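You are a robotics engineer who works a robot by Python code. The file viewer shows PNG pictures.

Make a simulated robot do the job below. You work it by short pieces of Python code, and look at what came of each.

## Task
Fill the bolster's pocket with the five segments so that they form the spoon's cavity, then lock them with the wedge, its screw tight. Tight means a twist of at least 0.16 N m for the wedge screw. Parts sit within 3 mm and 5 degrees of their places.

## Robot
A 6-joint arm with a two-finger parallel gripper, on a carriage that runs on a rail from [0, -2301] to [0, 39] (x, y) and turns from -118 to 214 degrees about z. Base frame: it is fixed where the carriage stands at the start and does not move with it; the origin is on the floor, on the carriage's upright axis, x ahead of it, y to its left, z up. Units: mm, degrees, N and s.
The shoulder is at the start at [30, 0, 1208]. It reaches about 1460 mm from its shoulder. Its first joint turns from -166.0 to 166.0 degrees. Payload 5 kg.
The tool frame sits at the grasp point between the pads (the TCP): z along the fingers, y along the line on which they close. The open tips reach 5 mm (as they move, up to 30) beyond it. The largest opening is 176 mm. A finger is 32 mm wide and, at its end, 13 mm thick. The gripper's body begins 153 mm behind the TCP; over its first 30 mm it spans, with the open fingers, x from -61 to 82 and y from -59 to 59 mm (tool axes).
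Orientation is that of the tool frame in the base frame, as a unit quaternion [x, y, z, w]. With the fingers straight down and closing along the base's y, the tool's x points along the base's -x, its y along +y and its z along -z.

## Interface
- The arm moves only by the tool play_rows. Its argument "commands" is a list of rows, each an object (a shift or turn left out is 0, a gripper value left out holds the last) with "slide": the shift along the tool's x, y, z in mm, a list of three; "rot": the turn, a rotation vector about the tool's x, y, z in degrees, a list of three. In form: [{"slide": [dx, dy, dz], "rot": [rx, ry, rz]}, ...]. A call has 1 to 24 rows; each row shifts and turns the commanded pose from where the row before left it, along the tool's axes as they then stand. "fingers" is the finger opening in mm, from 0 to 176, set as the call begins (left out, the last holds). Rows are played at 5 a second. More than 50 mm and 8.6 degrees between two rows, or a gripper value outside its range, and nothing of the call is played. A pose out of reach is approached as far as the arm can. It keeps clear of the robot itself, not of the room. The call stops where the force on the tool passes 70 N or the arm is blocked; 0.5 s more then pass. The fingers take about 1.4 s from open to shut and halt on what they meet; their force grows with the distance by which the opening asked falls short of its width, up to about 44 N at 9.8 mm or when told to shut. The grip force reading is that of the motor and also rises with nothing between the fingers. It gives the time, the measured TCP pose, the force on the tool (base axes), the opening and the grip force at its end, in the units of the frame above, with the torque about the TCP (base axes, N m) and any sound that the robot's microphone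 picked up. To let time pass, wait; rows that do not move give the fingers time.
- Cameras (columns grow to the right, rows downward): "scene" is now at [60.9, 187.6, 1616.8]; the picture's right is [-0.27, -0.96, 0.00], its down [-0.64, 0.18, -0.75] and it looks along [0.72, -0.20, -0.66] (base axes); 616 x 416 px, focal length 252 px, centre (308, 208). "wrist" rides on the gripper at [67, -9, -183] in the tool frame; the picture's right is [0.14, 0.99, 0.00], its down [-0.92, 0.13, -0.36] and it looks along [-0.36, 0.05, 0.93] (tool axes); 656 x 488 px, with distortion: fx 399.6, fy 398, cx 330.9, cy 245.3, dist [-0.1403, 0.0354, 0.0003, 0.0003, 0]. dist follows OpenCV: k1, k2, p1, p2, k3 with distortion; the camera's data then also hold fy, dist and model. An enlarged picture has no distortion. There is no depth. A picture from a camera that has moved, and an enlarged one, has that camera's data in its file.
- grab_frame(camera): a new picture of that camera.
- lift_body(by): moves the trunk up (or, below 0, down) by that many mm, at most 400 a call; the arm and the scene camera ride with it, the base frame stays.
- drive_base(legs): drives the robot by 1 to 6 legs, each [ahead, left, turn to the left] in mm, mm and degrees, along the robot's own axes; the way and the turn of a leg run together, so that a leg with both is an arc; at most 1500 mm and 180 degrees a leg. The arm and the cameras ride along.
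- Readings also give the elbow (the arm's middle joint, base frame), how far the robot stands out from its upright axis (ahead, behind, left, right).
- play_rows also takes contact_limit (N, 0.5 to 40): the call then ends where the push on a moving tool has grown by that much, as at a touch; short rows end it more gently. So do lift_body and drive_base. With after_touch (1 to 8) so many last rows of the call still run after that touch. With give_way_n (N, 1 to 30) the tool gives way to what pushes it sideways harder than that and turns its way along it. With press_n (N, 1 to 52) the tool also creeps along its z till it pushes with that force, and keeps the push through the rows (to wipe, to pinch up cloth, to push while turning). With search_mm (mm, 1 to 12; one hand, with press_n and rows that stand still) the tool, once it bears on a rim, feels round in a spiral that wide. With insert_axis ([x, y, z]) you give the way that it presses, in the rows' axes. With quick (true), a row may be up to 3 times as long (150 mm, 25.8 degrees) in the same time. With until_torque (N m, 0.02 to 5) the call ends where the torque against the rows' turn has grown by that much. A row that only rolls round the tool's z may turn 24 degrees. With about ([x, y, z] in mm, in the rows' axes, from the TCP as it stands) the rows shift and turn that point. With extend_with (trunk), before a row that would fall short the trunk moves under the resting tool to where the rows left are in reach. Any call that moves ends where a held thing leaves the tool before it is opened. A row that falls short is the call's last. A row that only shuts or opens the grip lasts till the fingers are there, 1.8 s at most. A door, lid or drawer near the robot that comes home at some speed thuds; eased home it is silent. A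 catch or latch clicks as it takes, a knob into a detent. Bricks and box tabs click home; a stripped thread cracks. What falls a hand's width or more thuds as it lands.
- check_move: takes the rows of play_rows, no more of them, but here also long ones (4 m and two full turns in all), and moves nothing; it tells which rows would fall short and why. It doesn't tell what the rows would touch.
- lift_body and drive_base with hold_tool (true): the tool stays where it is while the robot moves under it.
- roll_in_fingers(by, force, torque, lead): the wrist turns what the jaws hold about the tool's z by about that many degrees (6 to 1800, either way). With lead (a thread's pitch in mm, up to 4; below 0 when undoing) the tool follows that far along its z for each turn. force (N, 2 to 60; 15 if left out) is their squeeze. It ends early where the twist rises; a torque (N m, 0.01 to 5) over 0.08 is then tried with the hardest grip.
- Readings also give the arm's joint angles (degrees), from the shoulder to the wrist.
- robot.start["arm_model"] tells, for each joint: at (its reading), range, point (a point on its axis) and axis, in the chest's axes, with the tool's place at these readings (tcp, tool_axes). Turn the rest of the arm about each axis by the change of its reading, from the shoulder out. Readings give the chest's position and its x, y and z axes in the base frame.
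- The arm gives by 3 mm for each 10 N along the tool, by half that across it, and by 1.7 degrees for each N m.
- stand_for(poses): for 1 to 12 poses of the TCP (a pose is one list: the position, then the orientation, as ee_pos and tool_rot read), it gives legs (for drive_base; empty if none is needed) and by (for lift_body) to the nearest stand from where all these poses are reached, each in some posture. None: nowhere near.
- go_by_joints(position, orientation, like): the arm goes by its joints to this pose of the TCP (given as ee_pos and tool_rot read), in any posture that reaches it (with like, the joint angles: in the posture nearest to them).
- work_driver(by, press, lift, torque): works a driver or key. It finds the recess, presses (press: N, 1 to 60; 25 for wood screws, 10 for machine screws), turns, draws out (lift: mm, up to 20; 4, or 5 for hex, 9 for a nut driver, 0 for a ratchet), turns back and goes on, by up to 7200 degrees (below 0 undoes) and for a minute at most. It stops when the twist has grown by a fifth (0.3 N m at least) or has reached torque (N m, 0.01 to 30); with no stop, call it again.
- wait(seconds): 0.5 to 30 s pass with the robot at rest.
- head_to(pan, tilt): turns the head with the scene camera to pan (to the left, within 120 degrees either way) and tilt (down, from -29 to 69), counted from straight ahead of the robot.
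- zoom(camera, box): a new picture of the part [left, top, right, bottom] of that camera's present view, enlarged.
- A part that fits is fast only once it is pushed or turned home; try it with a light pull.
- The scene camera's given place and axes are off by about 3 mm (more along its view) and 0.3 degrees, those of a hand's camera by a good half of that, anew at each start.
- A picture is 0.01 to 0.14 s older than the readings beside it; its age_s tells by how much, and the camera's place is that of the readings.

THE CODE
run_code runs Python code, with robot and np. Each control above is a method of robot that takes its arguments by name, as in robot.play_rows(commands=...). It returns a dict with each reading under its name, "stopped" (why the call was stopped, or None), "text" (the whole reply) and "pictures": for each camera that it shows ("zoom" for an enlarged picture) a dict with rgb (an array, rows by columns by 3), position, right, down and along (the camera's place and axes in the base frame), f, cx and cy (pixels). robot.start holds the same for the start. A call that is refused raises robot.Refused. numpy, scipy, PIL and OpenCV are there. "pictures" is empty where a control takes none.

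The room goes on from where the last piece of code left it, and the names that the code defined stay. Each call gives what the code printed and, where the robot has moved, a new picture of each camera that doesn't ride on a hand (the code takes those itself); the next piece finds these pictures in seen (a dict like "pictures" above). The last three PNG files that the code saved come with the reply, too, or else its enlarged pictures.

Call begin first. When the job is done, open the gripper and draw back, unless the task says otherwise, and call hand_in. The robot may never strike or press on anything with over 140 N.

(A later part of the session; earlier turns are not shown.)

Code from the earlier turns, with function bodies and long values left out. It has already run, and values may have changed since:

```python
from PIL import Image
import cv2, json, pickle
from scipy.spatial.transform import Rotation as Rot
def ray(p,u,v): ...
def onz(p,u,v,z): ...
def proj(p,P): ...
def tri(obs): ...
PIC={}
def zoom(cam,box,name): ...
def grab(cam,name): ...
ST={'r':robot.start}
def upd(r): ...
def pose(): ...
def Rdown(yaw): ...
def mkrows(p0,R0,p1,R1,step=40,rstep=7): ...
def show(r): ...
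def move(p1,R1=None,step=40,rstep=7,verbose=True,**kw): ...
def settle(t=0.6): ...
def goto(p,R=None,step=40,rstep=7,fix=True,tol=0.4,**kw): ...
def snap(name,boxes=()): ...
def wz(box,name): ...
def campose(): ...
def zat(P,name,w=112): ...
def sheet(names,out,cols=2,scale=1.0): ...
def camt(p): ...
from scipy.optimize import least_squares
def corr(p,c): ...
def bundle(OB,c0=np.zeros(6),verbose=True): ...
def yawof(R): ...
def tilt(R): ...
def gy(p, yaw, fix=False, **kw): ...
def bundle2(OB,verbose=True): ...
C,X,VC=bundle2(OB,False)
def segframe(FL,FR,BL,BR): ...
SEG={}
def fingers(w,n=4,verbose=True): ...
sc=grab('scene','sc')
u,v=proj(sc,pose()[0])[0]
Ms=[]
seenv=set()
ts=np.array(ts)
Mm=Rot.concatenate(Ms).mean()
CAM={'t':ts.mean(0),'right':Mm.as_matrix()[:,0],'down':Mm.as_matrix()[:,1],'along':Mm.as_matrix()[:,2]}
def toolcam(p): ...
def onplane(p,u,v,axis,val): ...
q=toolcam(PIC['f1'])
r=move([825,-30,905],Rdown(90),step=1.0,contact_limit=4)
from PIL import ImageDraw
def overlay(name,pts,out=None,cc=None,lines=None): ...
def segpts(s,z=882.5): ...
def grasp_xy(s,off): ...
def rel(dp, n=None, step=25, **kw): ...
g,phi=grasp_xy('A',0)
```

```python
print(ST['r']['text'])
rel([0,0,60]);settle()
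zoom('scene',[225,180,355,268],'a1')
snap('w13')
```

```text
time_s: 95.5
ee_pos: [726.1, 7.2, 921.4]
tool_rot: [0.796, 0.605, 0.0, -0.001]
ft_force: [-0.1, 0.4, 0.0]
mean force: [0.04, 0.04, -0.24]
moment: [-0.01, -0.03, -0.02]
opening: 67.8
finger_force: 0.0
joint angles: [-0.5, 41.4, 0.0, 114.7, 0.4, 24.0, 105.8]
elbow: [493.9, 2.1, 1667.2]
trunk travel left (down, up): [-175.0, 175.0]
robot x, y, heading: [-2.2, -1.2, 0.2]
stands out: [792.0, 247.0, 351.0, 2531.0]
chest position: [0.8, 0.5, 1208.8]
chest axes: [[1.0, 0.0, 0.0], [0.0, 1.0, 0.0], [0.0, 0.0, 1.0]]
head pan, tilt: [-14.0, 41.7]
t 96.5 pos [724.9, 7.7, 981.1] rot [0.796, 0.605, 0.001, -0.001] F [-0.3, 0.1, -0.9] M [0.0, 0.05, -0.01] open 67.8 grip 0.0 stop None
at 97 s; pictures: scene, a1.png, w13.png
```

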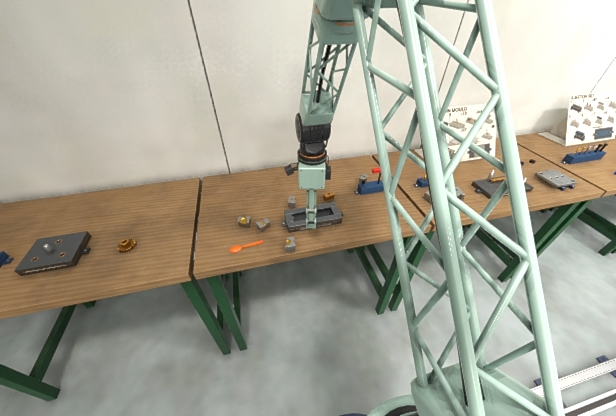

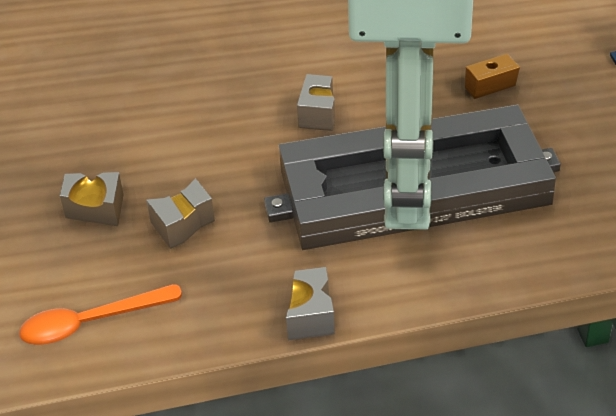

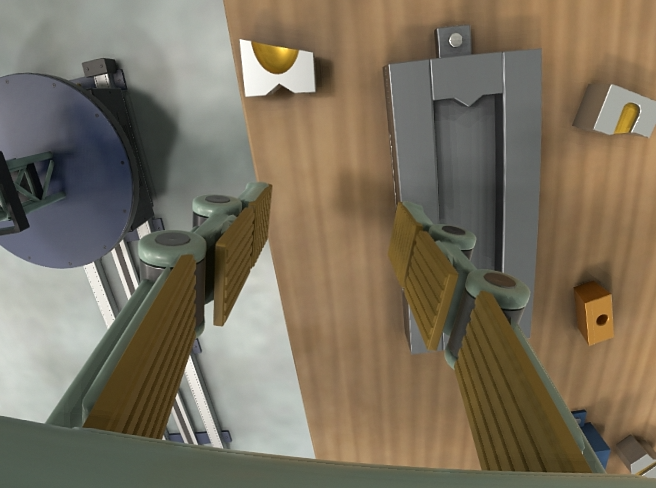

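```python
w=PIC['w13'];P=onz(corr(w,C),278,68,882.5);print(P)
overlay('w13',np.vstack([segpts(s) for s in 'AED']+[X[k] for k in ['Wa','Wb','Vt','Ea','Eb','Wh']]),'o1')
gy([P[0],P[1]-5,940],-105)
zat(P,'A5',130)
```

```text
[701.86  97.14 882.5 ]
t 98.6 pos [700.4, 92.2, 939.8] rot [0.794, 0.608, -0.003, -0.001] F [-0.8, 0.1, 0.1] M [0.02, -0.02, -0.04] open 67.8 grip 0.2 stop None
at 99 s; pictures: scene, o1.png, A5.png
```

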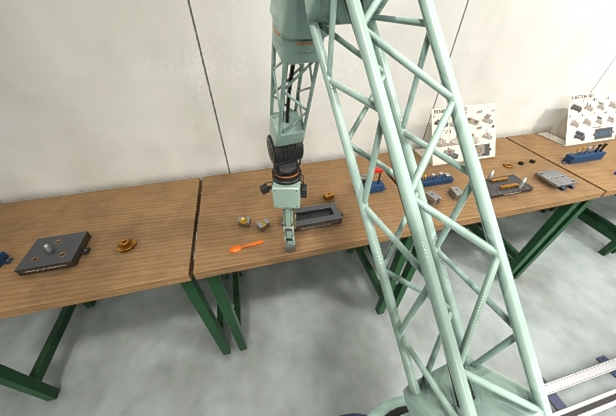

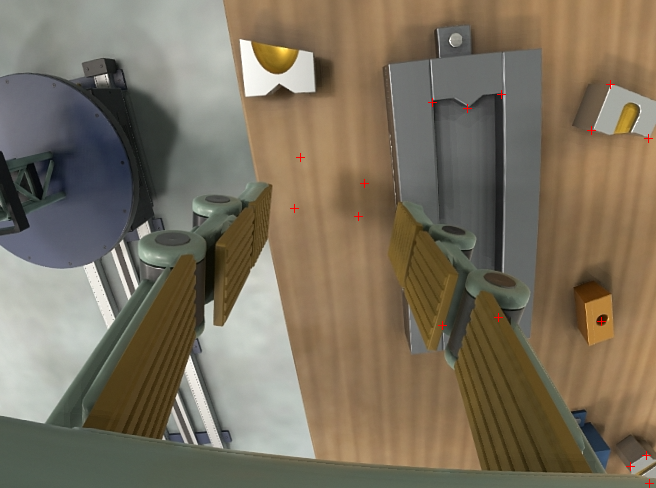

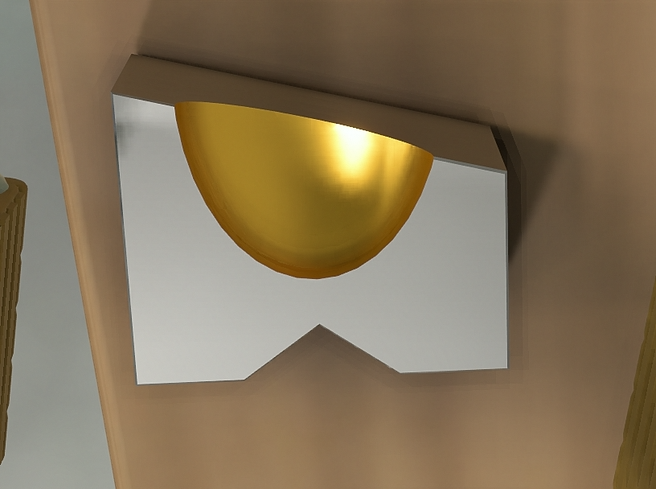

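```python
def remeasure(s,name,FL,FR,BL,BR,z=882.5):
    q=corr(PIC[name],C);SEG[s]=segframe(*[onz(q,*uv,z) for uv in (FL,FR,BL,BR)]);print(s,SEG[s])
remeasure('A','A5',(508,368),(136,385),(507,171),(112,93))
g,phi=grasp_xy('A',0)
gy([*g,918],phi,fix=True,tol=0.9)
wz([230,130,460,301],'g');overlay('g',segpts('A'))
```

```text
A (array([699.99,  96.07]), np.float64(-94.84286066780972), {'FL': array([-23.74,  15.48]), 'FR': array([23.74, 15.8 ]), 'BL': array([-23.81,  -9.88]), 'BR': array([ 23.81, -21.4 ])})
t 102.2 pos [700.2, 97.6, 919.0] rot [0.736, 0.677, 0.0, -0.002] F [0.0, 0.2, 0.6] M [0.02, 0.0, 0.04] open 67.8 grip 0.1 stop None
at 102 s; pictures: scene, g.png
```

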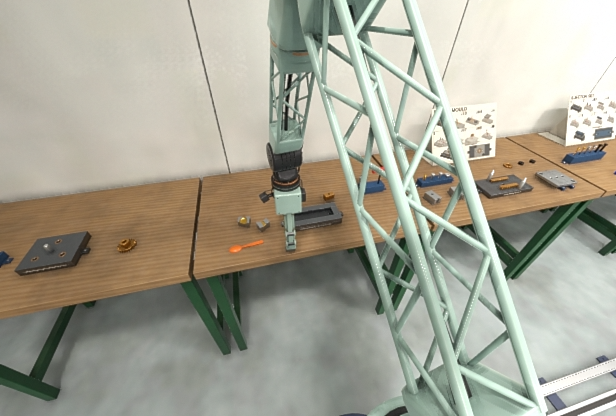

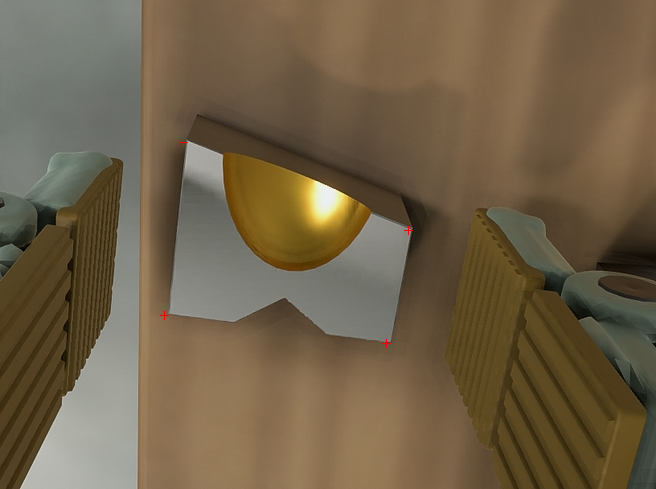

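```python
def grip(w=0):
    r=upd(robot.play_rows(commands=[{'slide':[0,0,0]}]*6,fingers=w));show(r);return r
rel([0,0,-18],step=4,contact_limit=6);r=settle();show(r)
fingers(52,3);grip(0)
wz([230,150,460,321],'g1')
rel([0,0,15],step=5);rel([0,0,30]);r=settle();show(r);print(r['text'])
wz([240,150,440,299],'g2')
```

```text
t 103.7 pos [700.8, 97.7, 900.2] rot [0.736, 0.677, -0.001, -0.002] F [0.8, 0.2, -0.5] M [0.0, -0.12, 0.03] open 67.8 grip 0.1 stop None
t 104.3 pos [701.0, 97.6, 900.0] rot [0.736, 0.677, 0.0, -0.002] F [0.4, -0.1, -1.0] M [0.01, -0.04, -0.02] open 67.8 grip 0.1 stop None
t 105.2 pos [700.2, 98.7, 900.1] rot [0.736, 0.677, -0.002, 0.0] F [-0.6, -0.1, 0.0] M [0.01, 0.0, -0.02] open 51.9 grip 0.0 stop None
t 107.0 pos [701.5, 96.6, 899.9] rot [0.736, 0.677, -0.002, 0.0] F [-0.6, 0.2, 0.5] M [0.01, -0.05, -0.01] open 48.1 grip 43.4 stop None
t 108.1 pos [699.7, 96.5, 914.3] rot [0.736, 0.677, -0.001, 0.0] F [0.4, -1.1, -3.6] M [-0.02, 0.03, -0.03] open 48.1 grip 43.6 stop None
t 108.9 pos [700.3, 98.1, 944.6] rot [0.736, 0.677, -0.001, 0.0] F [0.2, -0.6, -3.8] M [0.01, 0.11, 0.03] open 48.1 grip 43.5 stop None
t 109.5 pos [700.1, 98.1, 944.6] rot [0.736, 0.677, -0.001, 0.0] F [-0.6, -0.1, -3.9] M [0.02, -0.02, 0.04] open 48.1 grip 43.1 stop None
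time_s: 109.5
ee_pos: [700.1, 98.1, 944.6]
tool_rot: [0.736, 0.677, -0.001, 0.0]
ft_force: [-0.6, -0.1, -3.9]
mean force: [-0.36, -0.06, -3.24]
moment: [0.02, -0.02, 0.04]
opening: 48.1
finger_force: 43.1
joint angles: [-8.3, 38.8, 0.0, 116.7, 0.1, 24.8, 103.0]
elbow: [467.0, 62.9, 1686.8]
trunk travel left (down, up): [-175.0, 175.0]
robot x, y, heading: [-2.2, -1.2, 0.2]
stands out: [763.0, 247.0, 351.0, 2531.0]
chest position: [0.8, -0.4, 1208.8]
chest axes: [[1.0, 0.0, -0.0001], [0.0, 1.0, 0.0], [0.0001, 0.0, 1.0]]
head pan, tilt: [-14.0, 41.7]
at 109 s; pictures: scene, g1.png, g2.png
```

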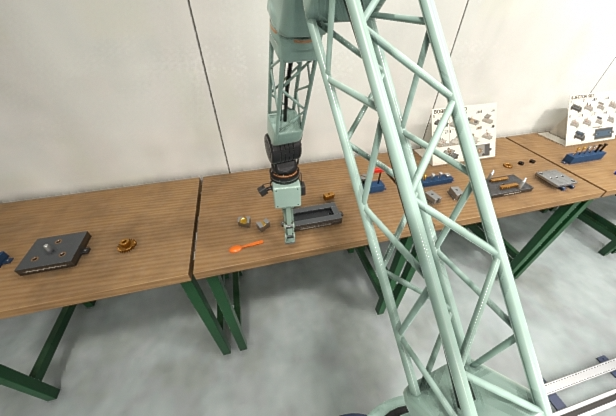

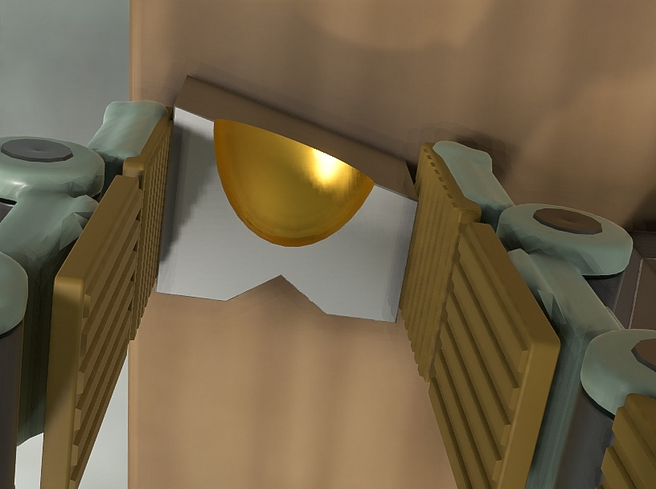

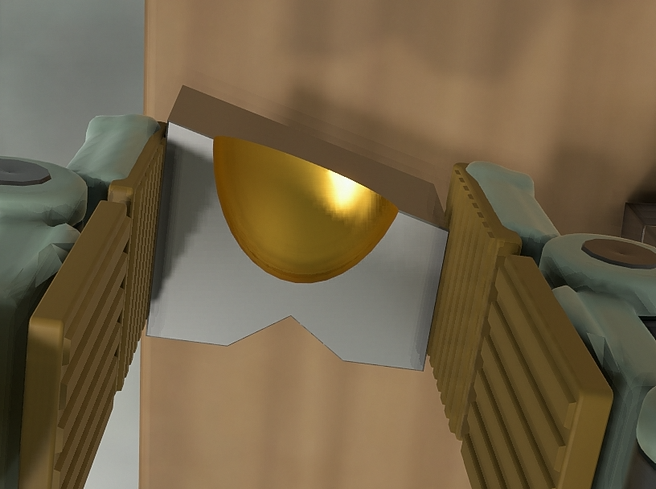

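```python
LOC={s:{k:v.copy() for k,v in SEG[s][2].items()} for s in SEG}
def fithand(s,name,obs,H=28.0):
    # pose of the held part in the tool frame. part axes: x right, y front, z up, origin at top face
    q=toolcam(PIC[name])
    M0=np.array([[0,-1,0],[-1,0,0],[0,0,-1.]])
    P=np.array([[*LOC[s][k[:2]],-H if k.endswith('b') else 0] for k in obs]);uv=np.array(list(obs.values()),float)
    def f(x):
        T=(Rot.from_rotvec(np.radians(x[3:])).as_matrix()@M0@P.T).T+x[:3]
        return np.r_[(proj(q,T)-uv).ravel(),x[3:5]/1.0]
    so=least_squares(f,[0,0,18,0,0,0]);print('in hand',so.x,'res px',so.fun[:-2].round(1))
    Rm=Rot.from_rotvec(np.radians(so.x[3:])).as_matrix()@M0
    return {'s':s,'R':Rm,'t':so.x[:3],'H':H}
HELD=fithand('A','g2',{'FL':(423,371),'FR':(147,335),'BL':(447,231),'BR':(168,122),'BLb':(433,184),'BRb':(183,85)})
def tool_from_pic(p):
    Mc=np.stack([CAM['right'],CAM['down'],CAM['along']],1);Mw=np.stack([p['right'],p['down'],p['along']],1)
    R=Rot.from_matrix(Mw@Mc.T);return np.array(p['position'])-R.apply(CAM['t']),R
def held_world(name):
    t,R=tool_from_pic(PIC[name]);s=HELD['s'];out={}
    for k,l in LOC[s].items():
        out[k]=t+R.apply(HELD['R']@np.array([*l,0])+HELD['t']);out[k+'b']=t+R.apply(HELD['R']@np.array([*l,-HELD['H']])+HELD['t'])
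    return out
def ortho(name,z,x0,x1,y0,y1,ppm=8,cc=None):
    p=PIC[name];q=corr(p,C if cc is None else cc)
    xs=x0+(np.arange(int((x1-x0)*ppm))+.5)/ppm;ys=y1-(np.arange(int((y1-y0)*ppm))+.5)/ppm
    G=np.stack([*np.meshgrid(xs,ys),np.full((len(ys),len(xs)),z)],-1).reshape(-1,3)
    uv=proj(q,G).reshape(len(ys),len(xs),2).astype(np.float32)
    return cv2.remap(p['rgb'],uv[...,0]-.5,uv[...,1]-.5,cv2.INTER_CUBIC),xs,ys
def orthoshow(name,z,x0,x1,y0,y1,out,ppm=10,held=True,vl=(),hl=()):
    im,xs,ys=ortho(name,z,x0,x1,y0,y1,ppm);im=Image.fromarray(np.clip(im*1.3,0,255).astype(np.uint8));d=ImageDraw.Draw(im)
    tp=lambda P:((P[0]-x0)*ppm,(y1-P[1])*ppm)
    for x in range(int(np.ceil(x0/5)*5),int(x1),5):d.line([tp((x,y0)),tp((x,y0+1))],fill=(255,255,0));d.text((tp((x,0))[0]-8,im.size[1]-24),str(x),fill=(255,255,0))
    for y in range(int(np.ceil(y0/5)*5),int(y1),5):d.line([tp((x0,y)),tp((x0+1,y))],fill=(255,255,0));d.text((12,tp((0,y))[1]-5),str(y),fill=(255,255,0))
    if held:
        h=held_world(name);d.line([tp(h[k+'b']) for k in ['FL','FR','BR','BL','FL']],fill=(255,0,0))
        for a,b in (('FL','BL'),('FR','BR')):
            A,B=h[a+'b'],h[b+'b'];u=(B-A)/np.linalg.norm(B-A)
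            for t in range(2,60,4):d.line([tp(B+u*t),tp(B+u*(t+1.5))],fill=(255,0,0))
        print({k:v for k,v in h.items() if k.endswith('b')})
    for x in vl:d.line([tp((x,y0)),tp((x,y1))],fill=(0,255,255))
    for y in hl:d.line([tp((x0,y)),tp((x1,y))],fill=(0,255,255))
    im.save(out+'.png')
XC=825.0
gy([760,60,965],-10);gy([XC,30,965],90)
gy([XC,30,938],90,fix=True,tol=0.9)
wz([215,90,475,283],'h');orthoshow('h',887.3,770,880,-20,70,'o')
```

```text
in hand [-3.27  0.41 17.65 -0.27  0.61  0.09] res px [-1.6 -1.  -1.1  0.4  1.9 -0.2 -0.   0.2  0.2 -0.4  0.5  1. ]
t 112.9 pos [761.1, 58.3, 965.6] rot [0.089, 0.996, -0.001, 0.002] F [-0.6, 0.6, -2.0] M [0.02, 0.03, -0.01] open 48.1 grip 43.4 stop None
t 116.9 pos [824.5, 31.8, 964.3] rot [-0.706, 0.709, 0.001, -0.001] F [0.0, -0.1, -3.6] M [-0.06, 0.0, 0.02] open 48.1 grip 43.1 stop None
t 120.0 pos [823.1, 30.8, 937.9] rot [-0.706, 0.708, 0.002, -0.004] F [0.1, 0.2, -2.9] M [-0.01, -0.01, 0.02] open 48.1 grip 42.6 stop None
{'FLb': array([798.35,  47.03, 893.28]), 'FRb': array([845.82,  47.18, 892.77]), 'BLb': array([798.18,  21.68, 893.66]), 'BRb': array([845.76,   9.98, 893.32])}
at 120 s; pictures: scene, h.png, o.png
```

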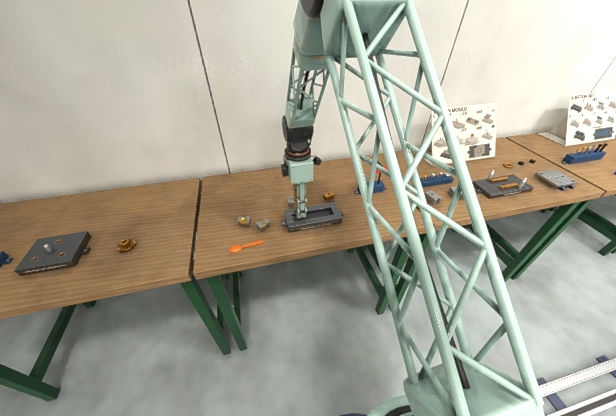

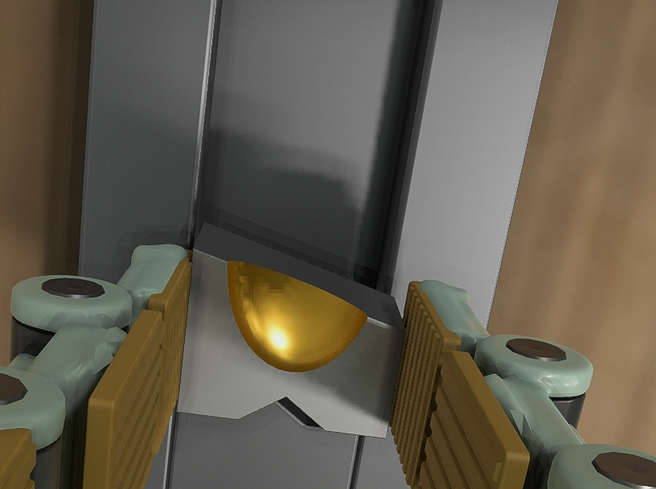

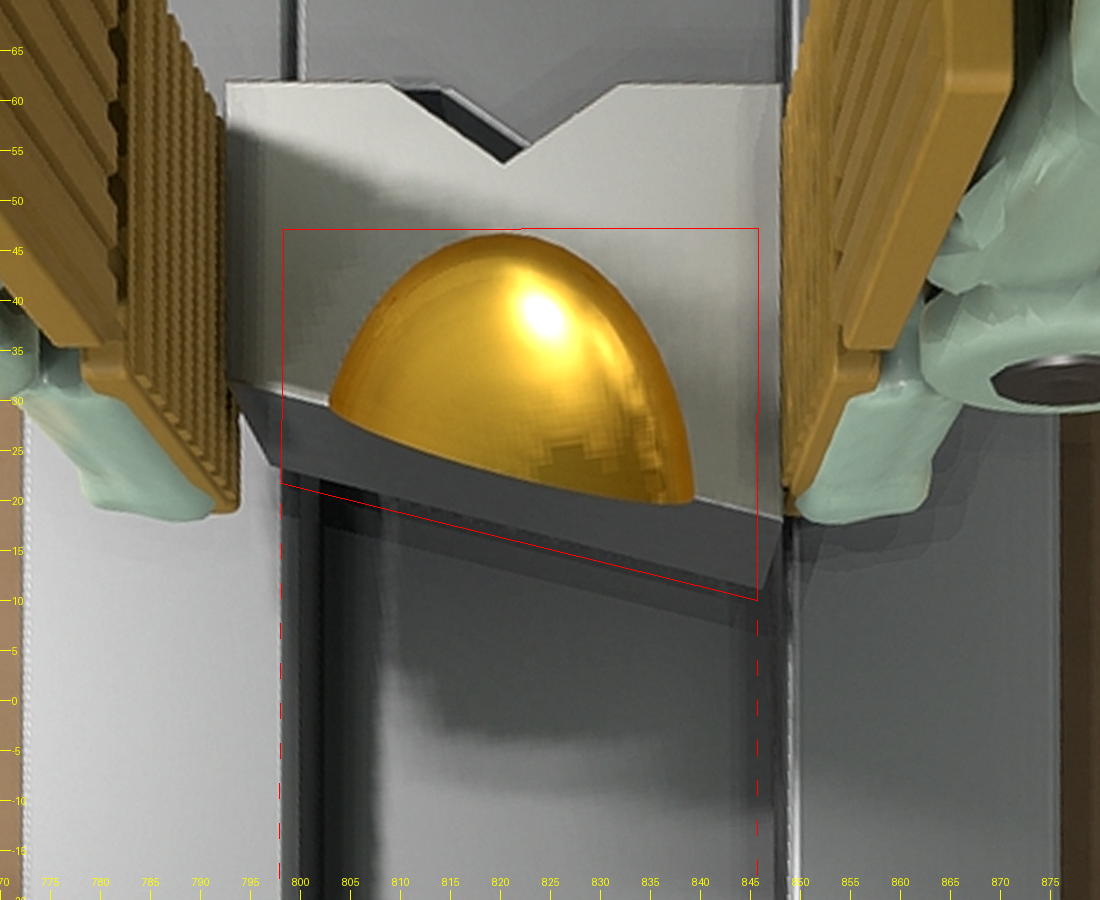

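```python
def pocket_x(name,y0,y1,verbose=True):
    # centre and yaw of the bolster as seen in this picture, from its outer top edges
    im,xs,ys=ortho(name,887.3,765,885,y0,y1,10);im=im.astype(float)
    out=[]
    for sl in (slice(0,len(ys)//2),slice(len(ys)//2,None)):
        m=im[sl].mean(0);chroma=(m[:,0]-m[:,2])/(m.sum(1)+20)
        g=np.gradient(cv2.GaussianBlur(chroma[None],(0,0),2)[0])
        a=(xs>768)&(xs<779);b=(xs>871)&(xs<882)
        out.append((ys[sl].mean(),xs[a][np.argmin(g[a])],xs[b][np.argmax(g[b])]))
    out=np.array(out);cx=out[:,1:].mean(1)
    if verbose:print('edges',out.tolist())
    return cx.mean(),np.degrees(np.arctan2(cx[0]-cx[1],out[0,0]-out[1,0]))
def check(name='h',show_=True):
    wz([190,40,500,271],name);h=held_world(name);yb=min(h['BLb'][1],h['BRb'][1],pose()[0][1]-16)
    cx,ang=pocket_x(name,max(yb-45,-135),yb-3)
    hx=np.mean([h[k+'b'][0] for k in ('FL','FR','BL','BR')]);f=(h['FLb']-h['BLb'])+(h['FRb']-h['BRb'])
    t,R=tool_from_pic(PIC[name])
    print('pocket x %.2f lean %.2f | part x %.2f lean %.2f | dx %.2f | bottom z %.1f | tool tilt'%(cx,ang,hx,np.degrees(np.arctan2(f[0],f[1])),cx-hx,np.mean([h[k+'b'][2] for k in ('FL','FR','BL','BR')])),tilt(R),'yaw %.2f'%yawof(R))
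    if show_:orthoshow(name,887.3,770,880,yb-30,yb+55,'o',ppm=8)
    return cx-hx
print(pocket_x('h',-20,8))
p0,R0=pose();move(p0+[2.1,0,-2],Rdown(90));settle(0.7)
check()
```

```text
edges [[1.0, 772.15, 876.05], [-13.0, 772.15, 876.05]]
(np.float64(824.0999999999999), np.float64(0.0))
t 120.5 pos [825.4, 29.7, 936.8] rot [-0.706, 0.708, 0.0, 0.002] F [-0.3, 0.5, -2.7] M [-0.02, 0.02, 0.01] open 48.1 grip 43.8 stop None
edges [[-1.955631581636058, 773.45, 876.75], [-22.955631581636062, 773.45, 876.75]]
pocket x 825.10 lean 0.00 | part x 826.04 lean 0.25 | dx -0.94 | bottom z 889.9 | tool tilt [0.24 0.23] yaw 89.84
{'FLb': array([802.37,  48.63, 889.83]), 'FRb': array([849.84,  48.75, 889.81]), 'BLb': array([802.18,  23.27, 890.  ]), 'BRb': array([849.76,  11.54, 890.06])}
at 121 s; pictures: scene, h.png, o.png
```

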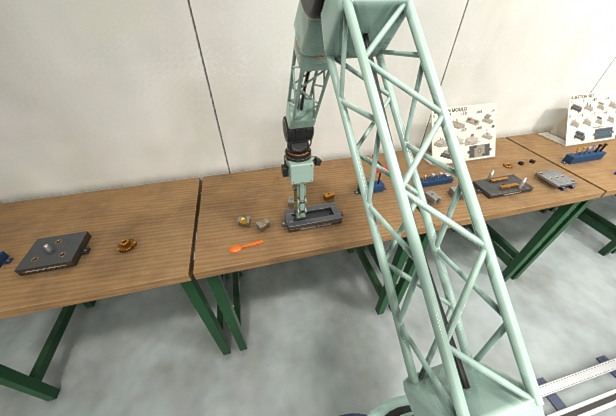

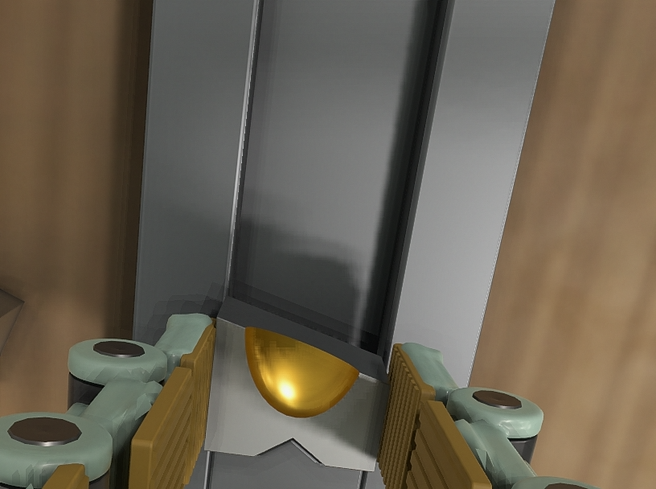

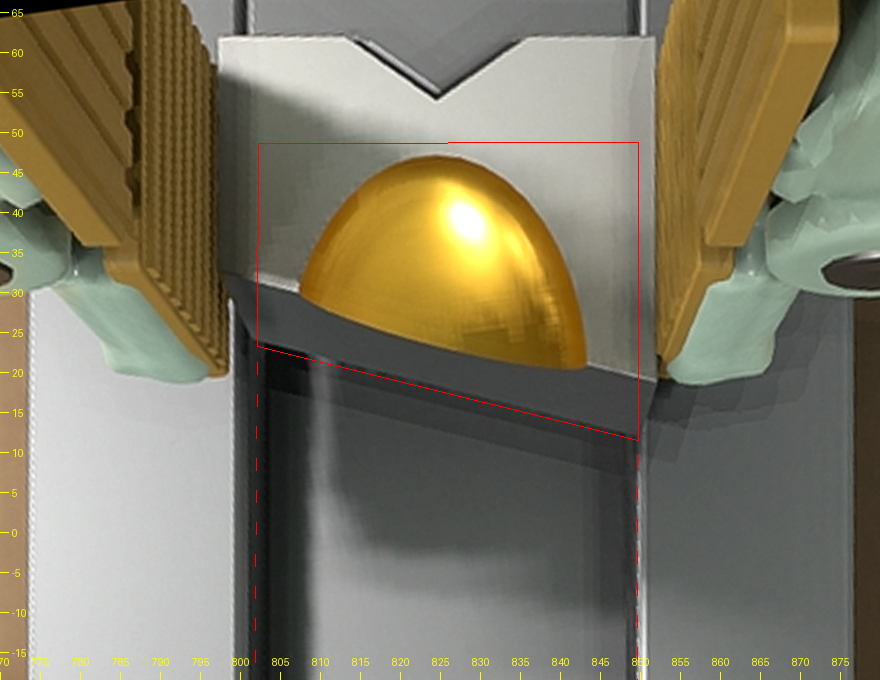

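```python
rel([-0.8,0,0]);settle()
r=rel([0,0,-22],step=1.2,contact_limit=8);r=settle();show(r);print(r['mean force'])
check()
```

```text
t 121.7 pos [824.0, 29.4, 935.3] rot [-0.706, 0.708, 0.0, 0.003] F [-0.2, 0.2, -3.3] M [0.03, -0.06, 0.0] open 48.1 grip 43.6 stop None
t 126.3 pos [824.6, 30.2, 917.1] rot [-0.706, 0.708, 0.0, 0.003] F [1.7, 0.5, 4.4] M [-0.02, 0.06, 0.04] open 48.1 grip 43.2 stop None
t 126.9 pos [824.6, 30.3, 917.0] rot [-0.706, 0.708, 0.0, 0.003] F [1.7, -0.5, 3.6] M [-0.06, 0.05, -0.03] open 48.1 grip 43.2 stop None
[1.3, -1.26, 4.69]
edges [[-1.0141431284952493, 773.05, 876.45], [-22.014143128495252, 773.05, 876.45]]
pocket x 824.75 lean 0.00 | part x 824.96 lean 0.23 | dx -0.21 | bottom z 871.9 | tool tilt [0.23 0.14] yaw 89.86
{'FLb': array([801.28,  49.56, 871.81]), 'FRb': array([848.76,  49.69, 871.77]), 'BLb': array([801.11,  24.2 , 872.01]), 'BRb': array([848.68,  12.49, 872.08])}
at 127 s; pictures: scene, h.png, o.png
```

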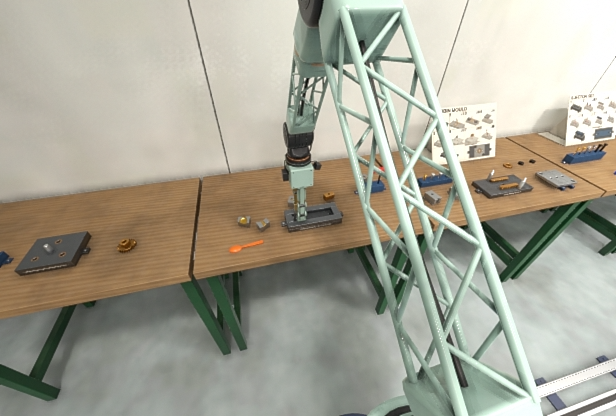

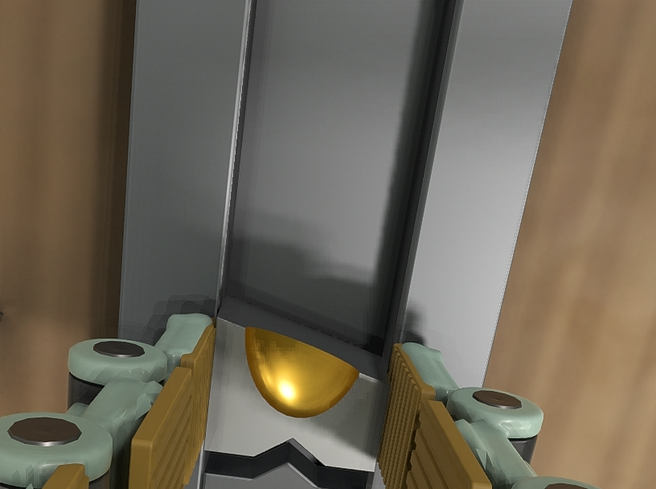

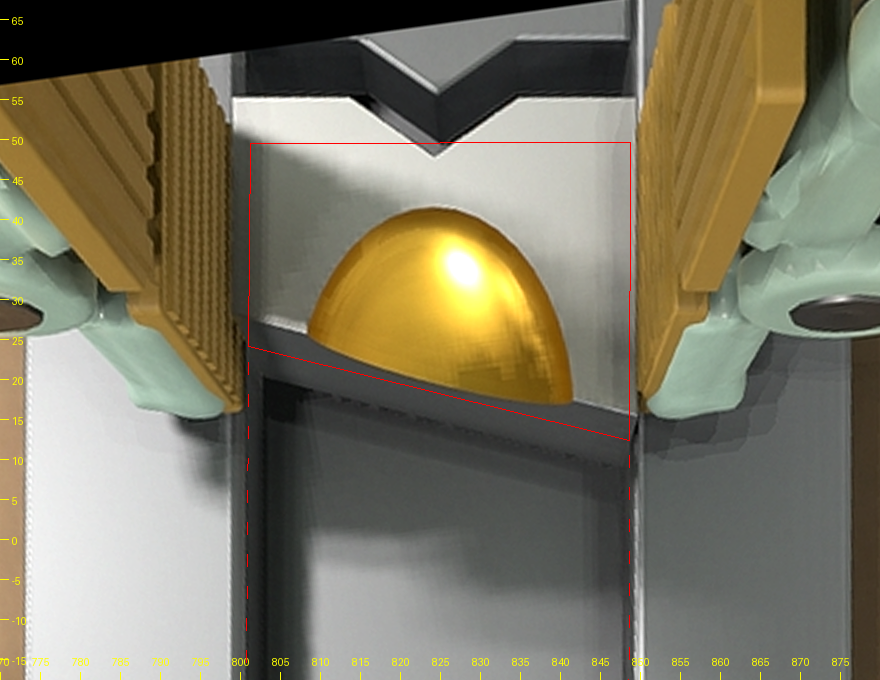

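```python
rel([0,0,2.2]);r=settle();print(r['mean force'])
r=rel([0,16,0],step=1.0,contact_limit=6);r=settle();show(r);print(r['mean force'])
wz([230,140,460,311],'h2');print(held_world('h2'))
```

```text
t 127.3 pos [824.5, 29.8, 917.0] rot [-0.706, 0.708, 0.001, 0.002] F [0.1, 1.0, -0.1] M [-0.02, -0.06, 0.0] open 48.1 grip 43.6 stop None
[0.3, 0.73, 0.06]
t 129.4 pos [824.2, 31.4, 917.4] rot [-0.706, 0.708, -0.001, 0.002] F [1.0, 0.2, 0.8] M [-0.03, 0.05, 0.01] open 48.1 grip 43.0 stop stopped in row 5: the force on the tool changed by as much as was asked; the commanded pose now lies on the row's line, as far along as the tool got
t 130.0 pos [824.2, 31.3, 917.4] rot [-0.706, 0.708, 0.0, 0.003] F [-0.3, -0.2, 0.8] M [-0.01, 0.04, 0.02] open 48.1 grip 42.7 stop None
[0.07, -0.01, 0.08]
{'FL': array([801.73,  50.25, 899.73]), 'FLb': array([801.73,  50.01, 871.73]), 'FR': array([849.2 ,  50.39, 899.73]), 'FRb': array([849.2 ,  50.15, 871.73]), 'BL': array([801.56,  24.9 , 899.95]), 'BLb': array([801.56,  24.65, 871.95]), 'BR': array([849.14,  13.19, 900.06]), 'BRb': array([849.14,  12.95, 872.06])}
at 130 s; pictures: scene, h2.png
```

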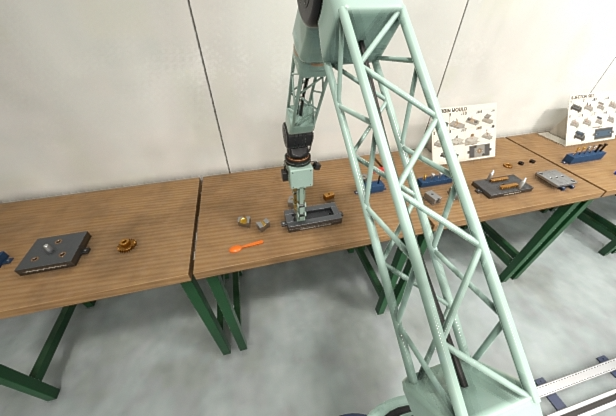

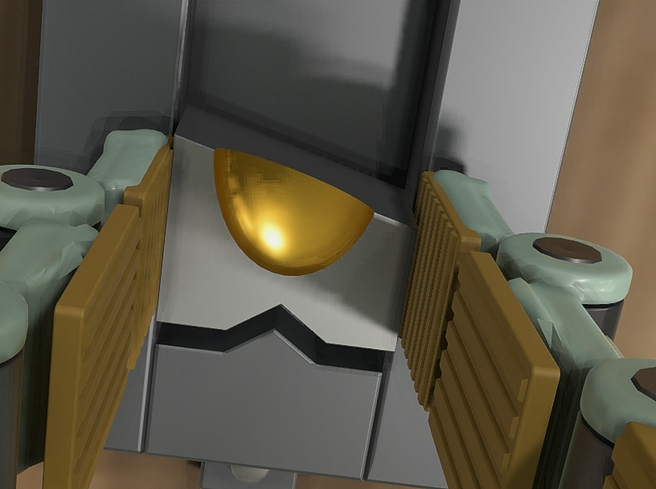

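```python
rel([0,0,1.8]);r=settle();print(r['mean force'])
r=rel([0,15,0],step=1.0,contact_limit=6);r=settle();show(r);print(r['mean force'])
wz([230,140,460,311],'h2');print(held_world('h2'))
```

```text
t 130.5 pos [824.2, 31.3, 917.4] rot [-0.706, 0.708, 0.0, 0.003] F [-0.9, -0.5, -3.6] M [-0.02, 0.04, -0.01] open 48.1 grip 43.2 stop None
[-0.13, -0.38, -3.0]
t 134.5 pos [825.0, 43.8, 918.6] rot [-0.706, 0.708, -0.003, 0.002] F [-0.6, -3.8, -2.2] M [-0.28, -0.07, 0.05] open 48.1 grip 43.7 stop stopped in row 15: the force on the tool changed by as much as was asked; the commanded pose now lies on the row's line, as far along as the tool got
t 135.1 pos [825.0, 43.7, 918.6] rot [-0.707, 0.707, -0.002, 0.002] F [0.2, -2.3, -3.6] M [-0.05, 0.0, 0.01] open 48.1 grip 43.1 stop None
[-0.13, -2.94, -3.1]
{'FL': array([801.28,  61.98, 899.8 ]), 'FLb': array([801.34,  61.65, 871.81]), 'FR': array([848.76,  62.22, 899.91]), 'FRb': array([848.82,  61.89, 871.91]), 'BL': array([801.16,  36.62, 900.1 ]), 'BLb': array([801.23,  36.29, 872.1 ]), 'BR': array([848.77,  25.02, 900.34]), 'BRb': array([848.83,  24.69, 872.35])}
at 135 s; pictures: scene, h2.png
```

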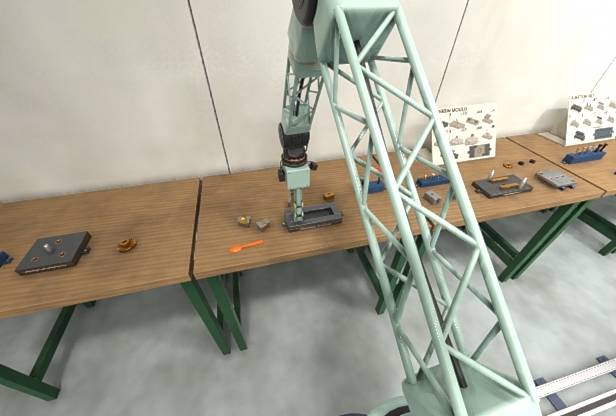

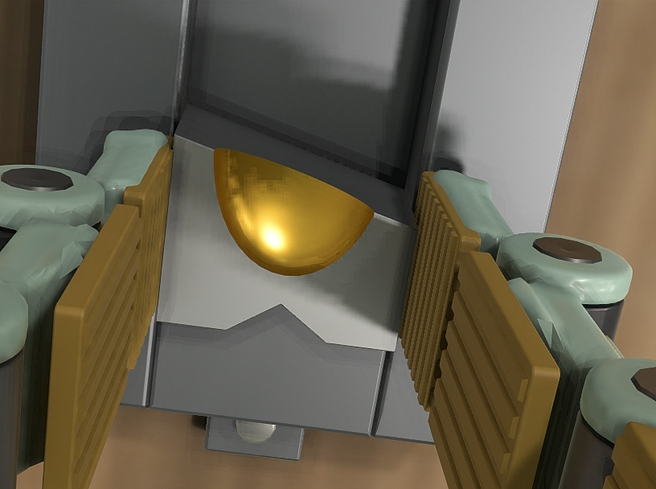

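```python
rel([0,0,-2.4],step=0.8);r=settle();print(r['mean force'])
fingers(58,4);rel([0,0,15],step=5);rel([0,0,25]);fingers(68,2)
wz([215,90,475,283],'h3')
g,phi=grasp_xy('B',-7);print(g,phi)
gy([*g,945],phi)
zat([*g,878],'B5',150);overlay('B5',segpts('B'))
```

```text
t 136.0 pos [825.5, 42.9, 917.2] rot [-0.707, 0.707, -0.002, 0.004] F [1.1, -2.6, 3.1] M [0.04, 0.08, -0.01] open 48.1 grip 42.9 stop None
[1.81, -2.45, 2.2]
t 138.4 pos [825.5, 42.7, 917.2] rot [-0.707, 0.707, -0.002, 0.004] F [0.6, -0.4, 0.4] M [0.01, -0.02, -0.03] open 58.1 grip 0.1 stop None
t 139.5 pos [824.4, 42.7, 930.0] rot [-0.707, 0.707, -0.002, 0.004] F [-0.7, -0.2, -0.3] M [0.01, -0.01, -0.03] open 58.1 grip 0.1 stop None
t 140.1 pos [824.0, 43.8, 955.7] rot [-0.707, 0.707, -0.002, 0.004] F [0.4, -0.2, -1.2] M [0.05, 0.1, 0.02] open 58.8 grip 0.0 stop None
t 140.8 pos [823.8, 43.8, 955.7] rot [-0.707, 0.707, -0.002, 0.004] F [-0.8, 0.1, -0.1] M [-0.02, 0.01, 0.01] open 68.0 grip 0.0 stop None
[874.7  258.86] 168.24104221603739
t 144.4 pos [876.0, 257.0, 945.4] rot [0.995, -0.104, 0.0, -0.001] F [-1.2, -1.0, -0.4] M [0.02, 0.03, 0.01] open 68.0 grip 0.1 stop None
at 144 s; pictures: scene, h3.png, B5.png
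```

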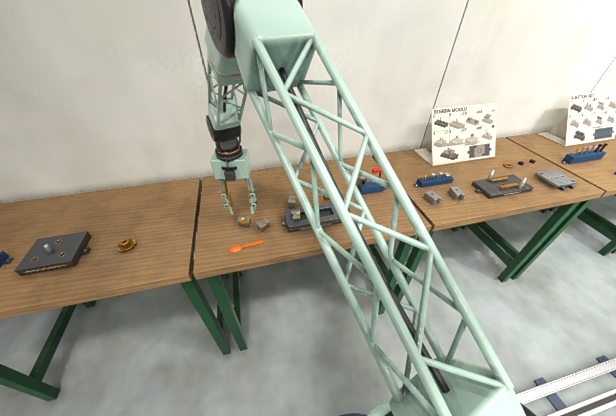

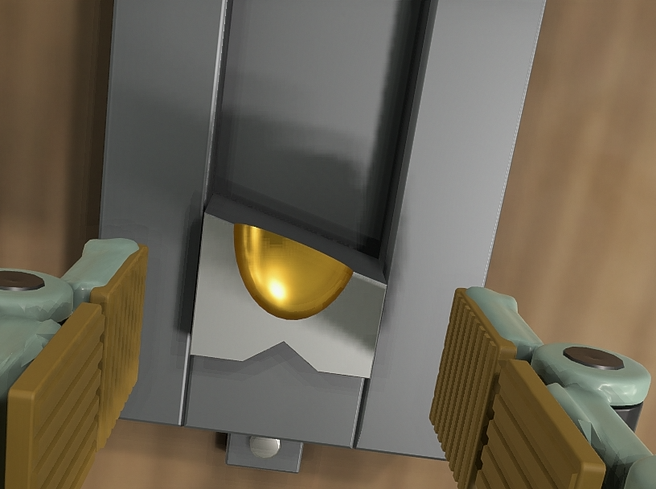

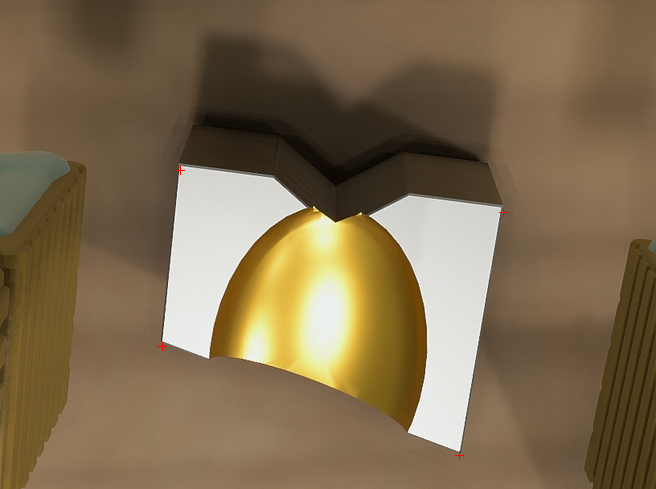

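```python
def pick(s,off,zg=900.3):
    g,phi=grasp_xy(s,off)
    gy([*g,920],phi,fix=True,tol=1.0)
    wz([230,130,460,301],'g');overlay('g',segpts(s))
    r=move([*g,zg],Rdown(phi),step=4,contact_limit=6)
    if r['stopped']:return
    r=settle();fingers(52,3);r=grip(0)
    rel([0,0,15],step=5);rel([0,0,30]);r=settle();print(r['mean force'])
    wz([240,150,440,299],'g2')
pick('B',-6.5)
```

```text
t 147.9 pos [872.8, 260.2, 919.3] rot [0.995, -0.104, -0.002, 0.004] F [-0.2, 0.4, 0.1] M [-0.05, -0.01, 0.0] open 68.0 grip 0.2 stop None
t 149.3 pos [874.4, 258.8, 899.6] rot [0.995, -0.104, 0.002, 0.001] F [0.1, 0.6, -0.5] M [0.02, 0.01, 0.0] open 68.0 grip 0.1 stop None
t 150.9 pos [874.4, 259.0, 899.9] rot [0.995, -0.101, 0.004, -0.001] F [0.5, 0.1, -0.1] M [-0.03, 0.01, -0.06] open 52.0 grip 0.1 stop None
t 152.7 pos [874.4, 259.1, 899.9] rot [0.995, -0.101, 0.003, -0.001] F [-0.4, -0.5, -0.2] M [0.02, 0.0, -0.05] open 48.1 grip 42.8 stop None
t 153.7 pos [874.3, 258.5, 915.2] rot [0.995, -0.101, 0.003, -0.001] F [-0.7, 0.9, -3.5] M [0.02, -0.07, 0.0] open 48.1 grip 42.7 stop None
t 154.5 pos [875.5, 258.5, 945.6] rot [0.995, -0.101, 0.003, -0.001] F [-0.3, 0.0, -3.4] M [0.01, 0.02, -0.01] open 48.1 grip 42.8 stop None
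[0.27, 0.07, -2.96]
at 155 s; pictures: scene, g.png, g2.png
```

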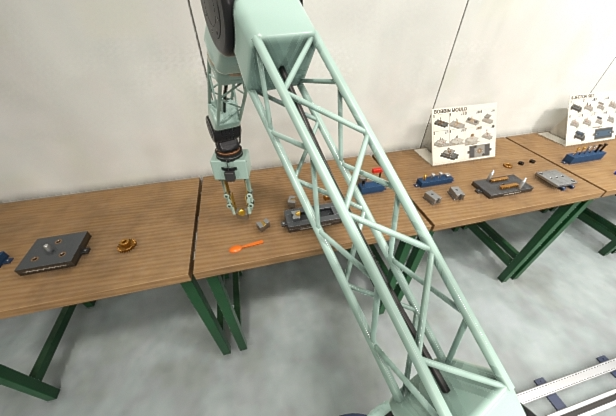

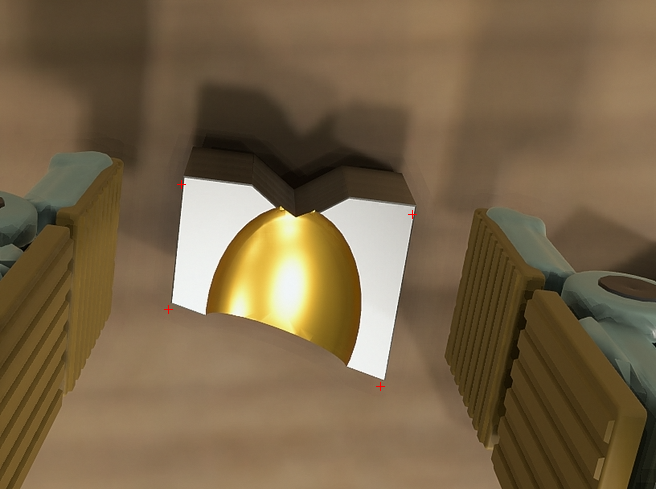

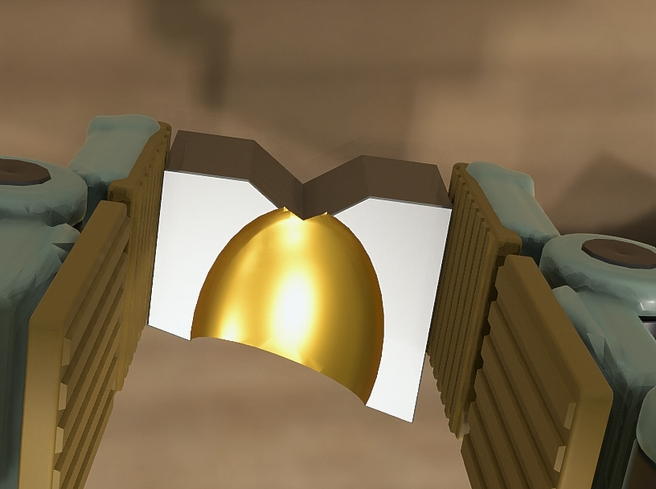

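```python
HELD=fithand('B','g2',{'FL':(412,422),'FR':(149,323),'BL':(450,208),'BR':(164,170),'BLb':(437,166),'BRb':(178,130)})
def over(yFL,gap=7):
    # TCP y that puts the held part's front-left corner at yFL-gap
    l=HELD['R']@np.array([*LOC[HELD['s']]['FL'],0])+HELD['t']
    y=yFL-gap+l[0];x=XC+HELD['t'][1]
    p0,R0=pose()
    gy([x,y,max(965,p0[2])],90)
    gy([x,y,950],90);move([x,y,937],Rdown(90),step=5,contact_limit=6);settle()
    for i in range(3):
        dx=check()
        if abs(dx)<0.45:break
        rel([dx,0,0]);settle()
rel([0,0,20])
over(36.5)
```

```text
in hand [-6.6   0.41 18.89 -0.52 -0.11  0.02] res px [-0.9 -1.3 -1.4  1.3  1.8  0.2 -0.4 -0.4 -0.9 -0.6  1.7  0.8]
t 155.8 pos [875.2, 257.7, 967.1] rot [0.995, -0.101, 0.003, -0.001] F [0.4, -0.4, -3.3] M [0.01, -0.09, -0.02] open 48.1 grip 42.5 stop None
t 159.3 pos [826.0, 0.9, 964.9] rot [0.708, -0.706, 0.0, 0.001] F [-0.3, 0.0, -3.3] M [-0.04, -0.02, 0.0] open 48.1 grip 43.2 stop None
t 160.6 pos [825.1, 1.0, 950.8] rot [-0.704, 0.71, -0.001, 0.002] F [-0.2, -0.4, -3.0] M [-0.04, 0.03, 0.01] open 48.1 grip 42.5 stop None
t 161.7 pos [825.1, -0.1, 936.4] rot [0.708, -0.707, 0.0, -0.002] F [-0.4, -0.2, -3.3] M [-0.02, -0.06, -0.01] open 48.1 grip 42.7 stop None
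edges [[-29.7, 773.15, 876.65], [-50.7, 773.15, 876.65]]
pocket x 824.90 lean 0.00 | part x 824.23 lean -0.06 | dx 0.67 | bottom z 889.4 | tool tilt [-0.43  0.25] yaw 90.08
{'FLb': array([800.46,  29.39, 889.96]), 'FRb': array([847.96,  17.92, 889.11]), 'BLb': array([800.44,  -9.67, 889.72]), 'BRb': array([848.05,  -9.41, 888.94])}
t 162.7 pos [824.6, 0.7, 935.5] rot [0.708, -0.706, -0.004, 0.0] F [0.1, -0.3, -3.2] M [-0.07, 0.0, -0.01] open 48.1 grip 43.7 stop None
edges [[-28.8, 772.55, 876.05], [-49.8, 772.55, 876.05]]
pocket x 824.30 lean 0.00 | part x 824.09 lean 0.03 | dx 0.21 | bottom z 889.2 | tool tilt [-0.24  0.18] yaw 89.99
{'FLb': array([800.35,  28.96, 889.63]), 'FRb': array([847.84,  17.41, 888.95]), 'BLb': array([800.27, -10.1 , 889.44]), 'BRb': array([847.88,  -9.92, 888.81])}
at 163 s; pictures: scene, h.png, o.png
```

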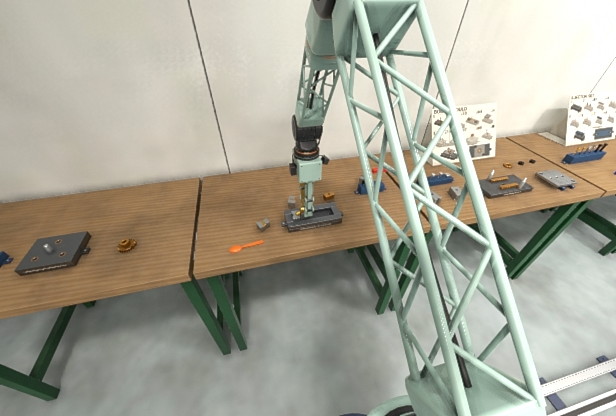

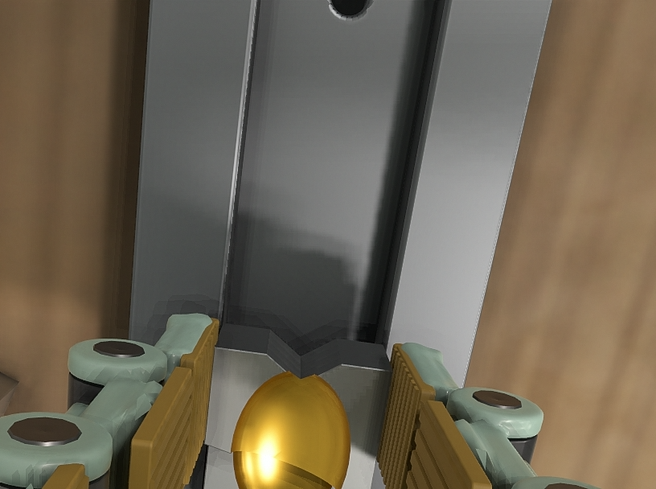

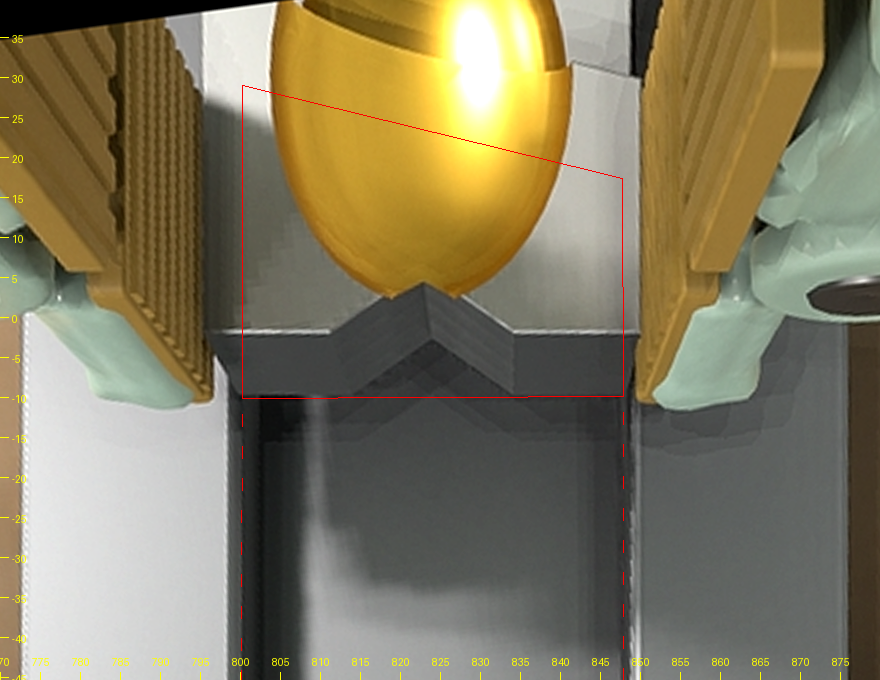

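```python
def mf(t=0.6):
    r=settle(t);print('  z',r['ee_pos'],'meanF',r['mean force']);return np.array(r['mean force'])
def insert(slide=11):
    F0=mf()
    r=rel([0,0,-23],step=1.2,contact_limit=7);F=mf()
    if pose()[0][2]>919.5: print('not down');return False
    rel([0,0,max(0,(F[2]-F0[2]))*0.3+1.3]);F=mf()
    if F[2]-F0[2]>1.2: rel([0,0,1.0]);F=mf()
    r=rel([0,slide,0],step=0.8,contact_limit=6);F=mf()
    wz([230,140,460,311],'h2');h=held_world('h2');print({k:h[k] for k in ('FL','FR','BL','BR')})
    return True
insert()
```

```text
z [824.6, 0.7, 935.4] meanF [-0.03, 0.23, -3.11]
t 168.0 pos [824.6, -0.2, 918.7] rot [0.708, -0.706, -0.003, -0.001] F [0.0, 0.3, -2.6] M [-0.02, -0.04, -0.01] open 48.1 grip 43.1 stop stopped in row 18: the force on the tool changed by as much as was asked; the commanded pose now lies on the row's line, as far along as the tool got
  z [824.7, -0.2, 918.8] meanF [0.01, 0.24, -2.68]
t 169.1 pos [825.5, 0.2, 920.6] rot [0.708, -0.706, -0.003, -0.001] F [-0.8, 0.4, -3.7] M [-0.01, -0.07, 0.0] open 48.1 grip 43.1 stop None
  z [825.5, 0.2, 920.4] meanF [-0.07, -0.05, -3.44]
t 172.4 pos [825.2, 6.6, 920.2] rot [-0.707, 0.707, 0.0, -0.003] F [1.0, -3.5, -3.0] M [-0.13, -0.01, -0.03] open 48.1 grip 42.9 stop stopped in row 11: the force on the tool changed by as much as was asked; the commanded pose now lies on the row's line, as far along as the tool got
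  z [825.2, 6.5, 920.1] meanF [0.1, -1.81, -3.08]
{'FL': array([801.08,  36.98, 901.79]), 'FR': array([848.6 ,  25.54, 901.17]), 'BL': array([801.09,  -2.08, 901.81]), 'BR': array([848.7 ,  -1.79, 901.18])}
at 173 s; pictures: scene, h2.png
```

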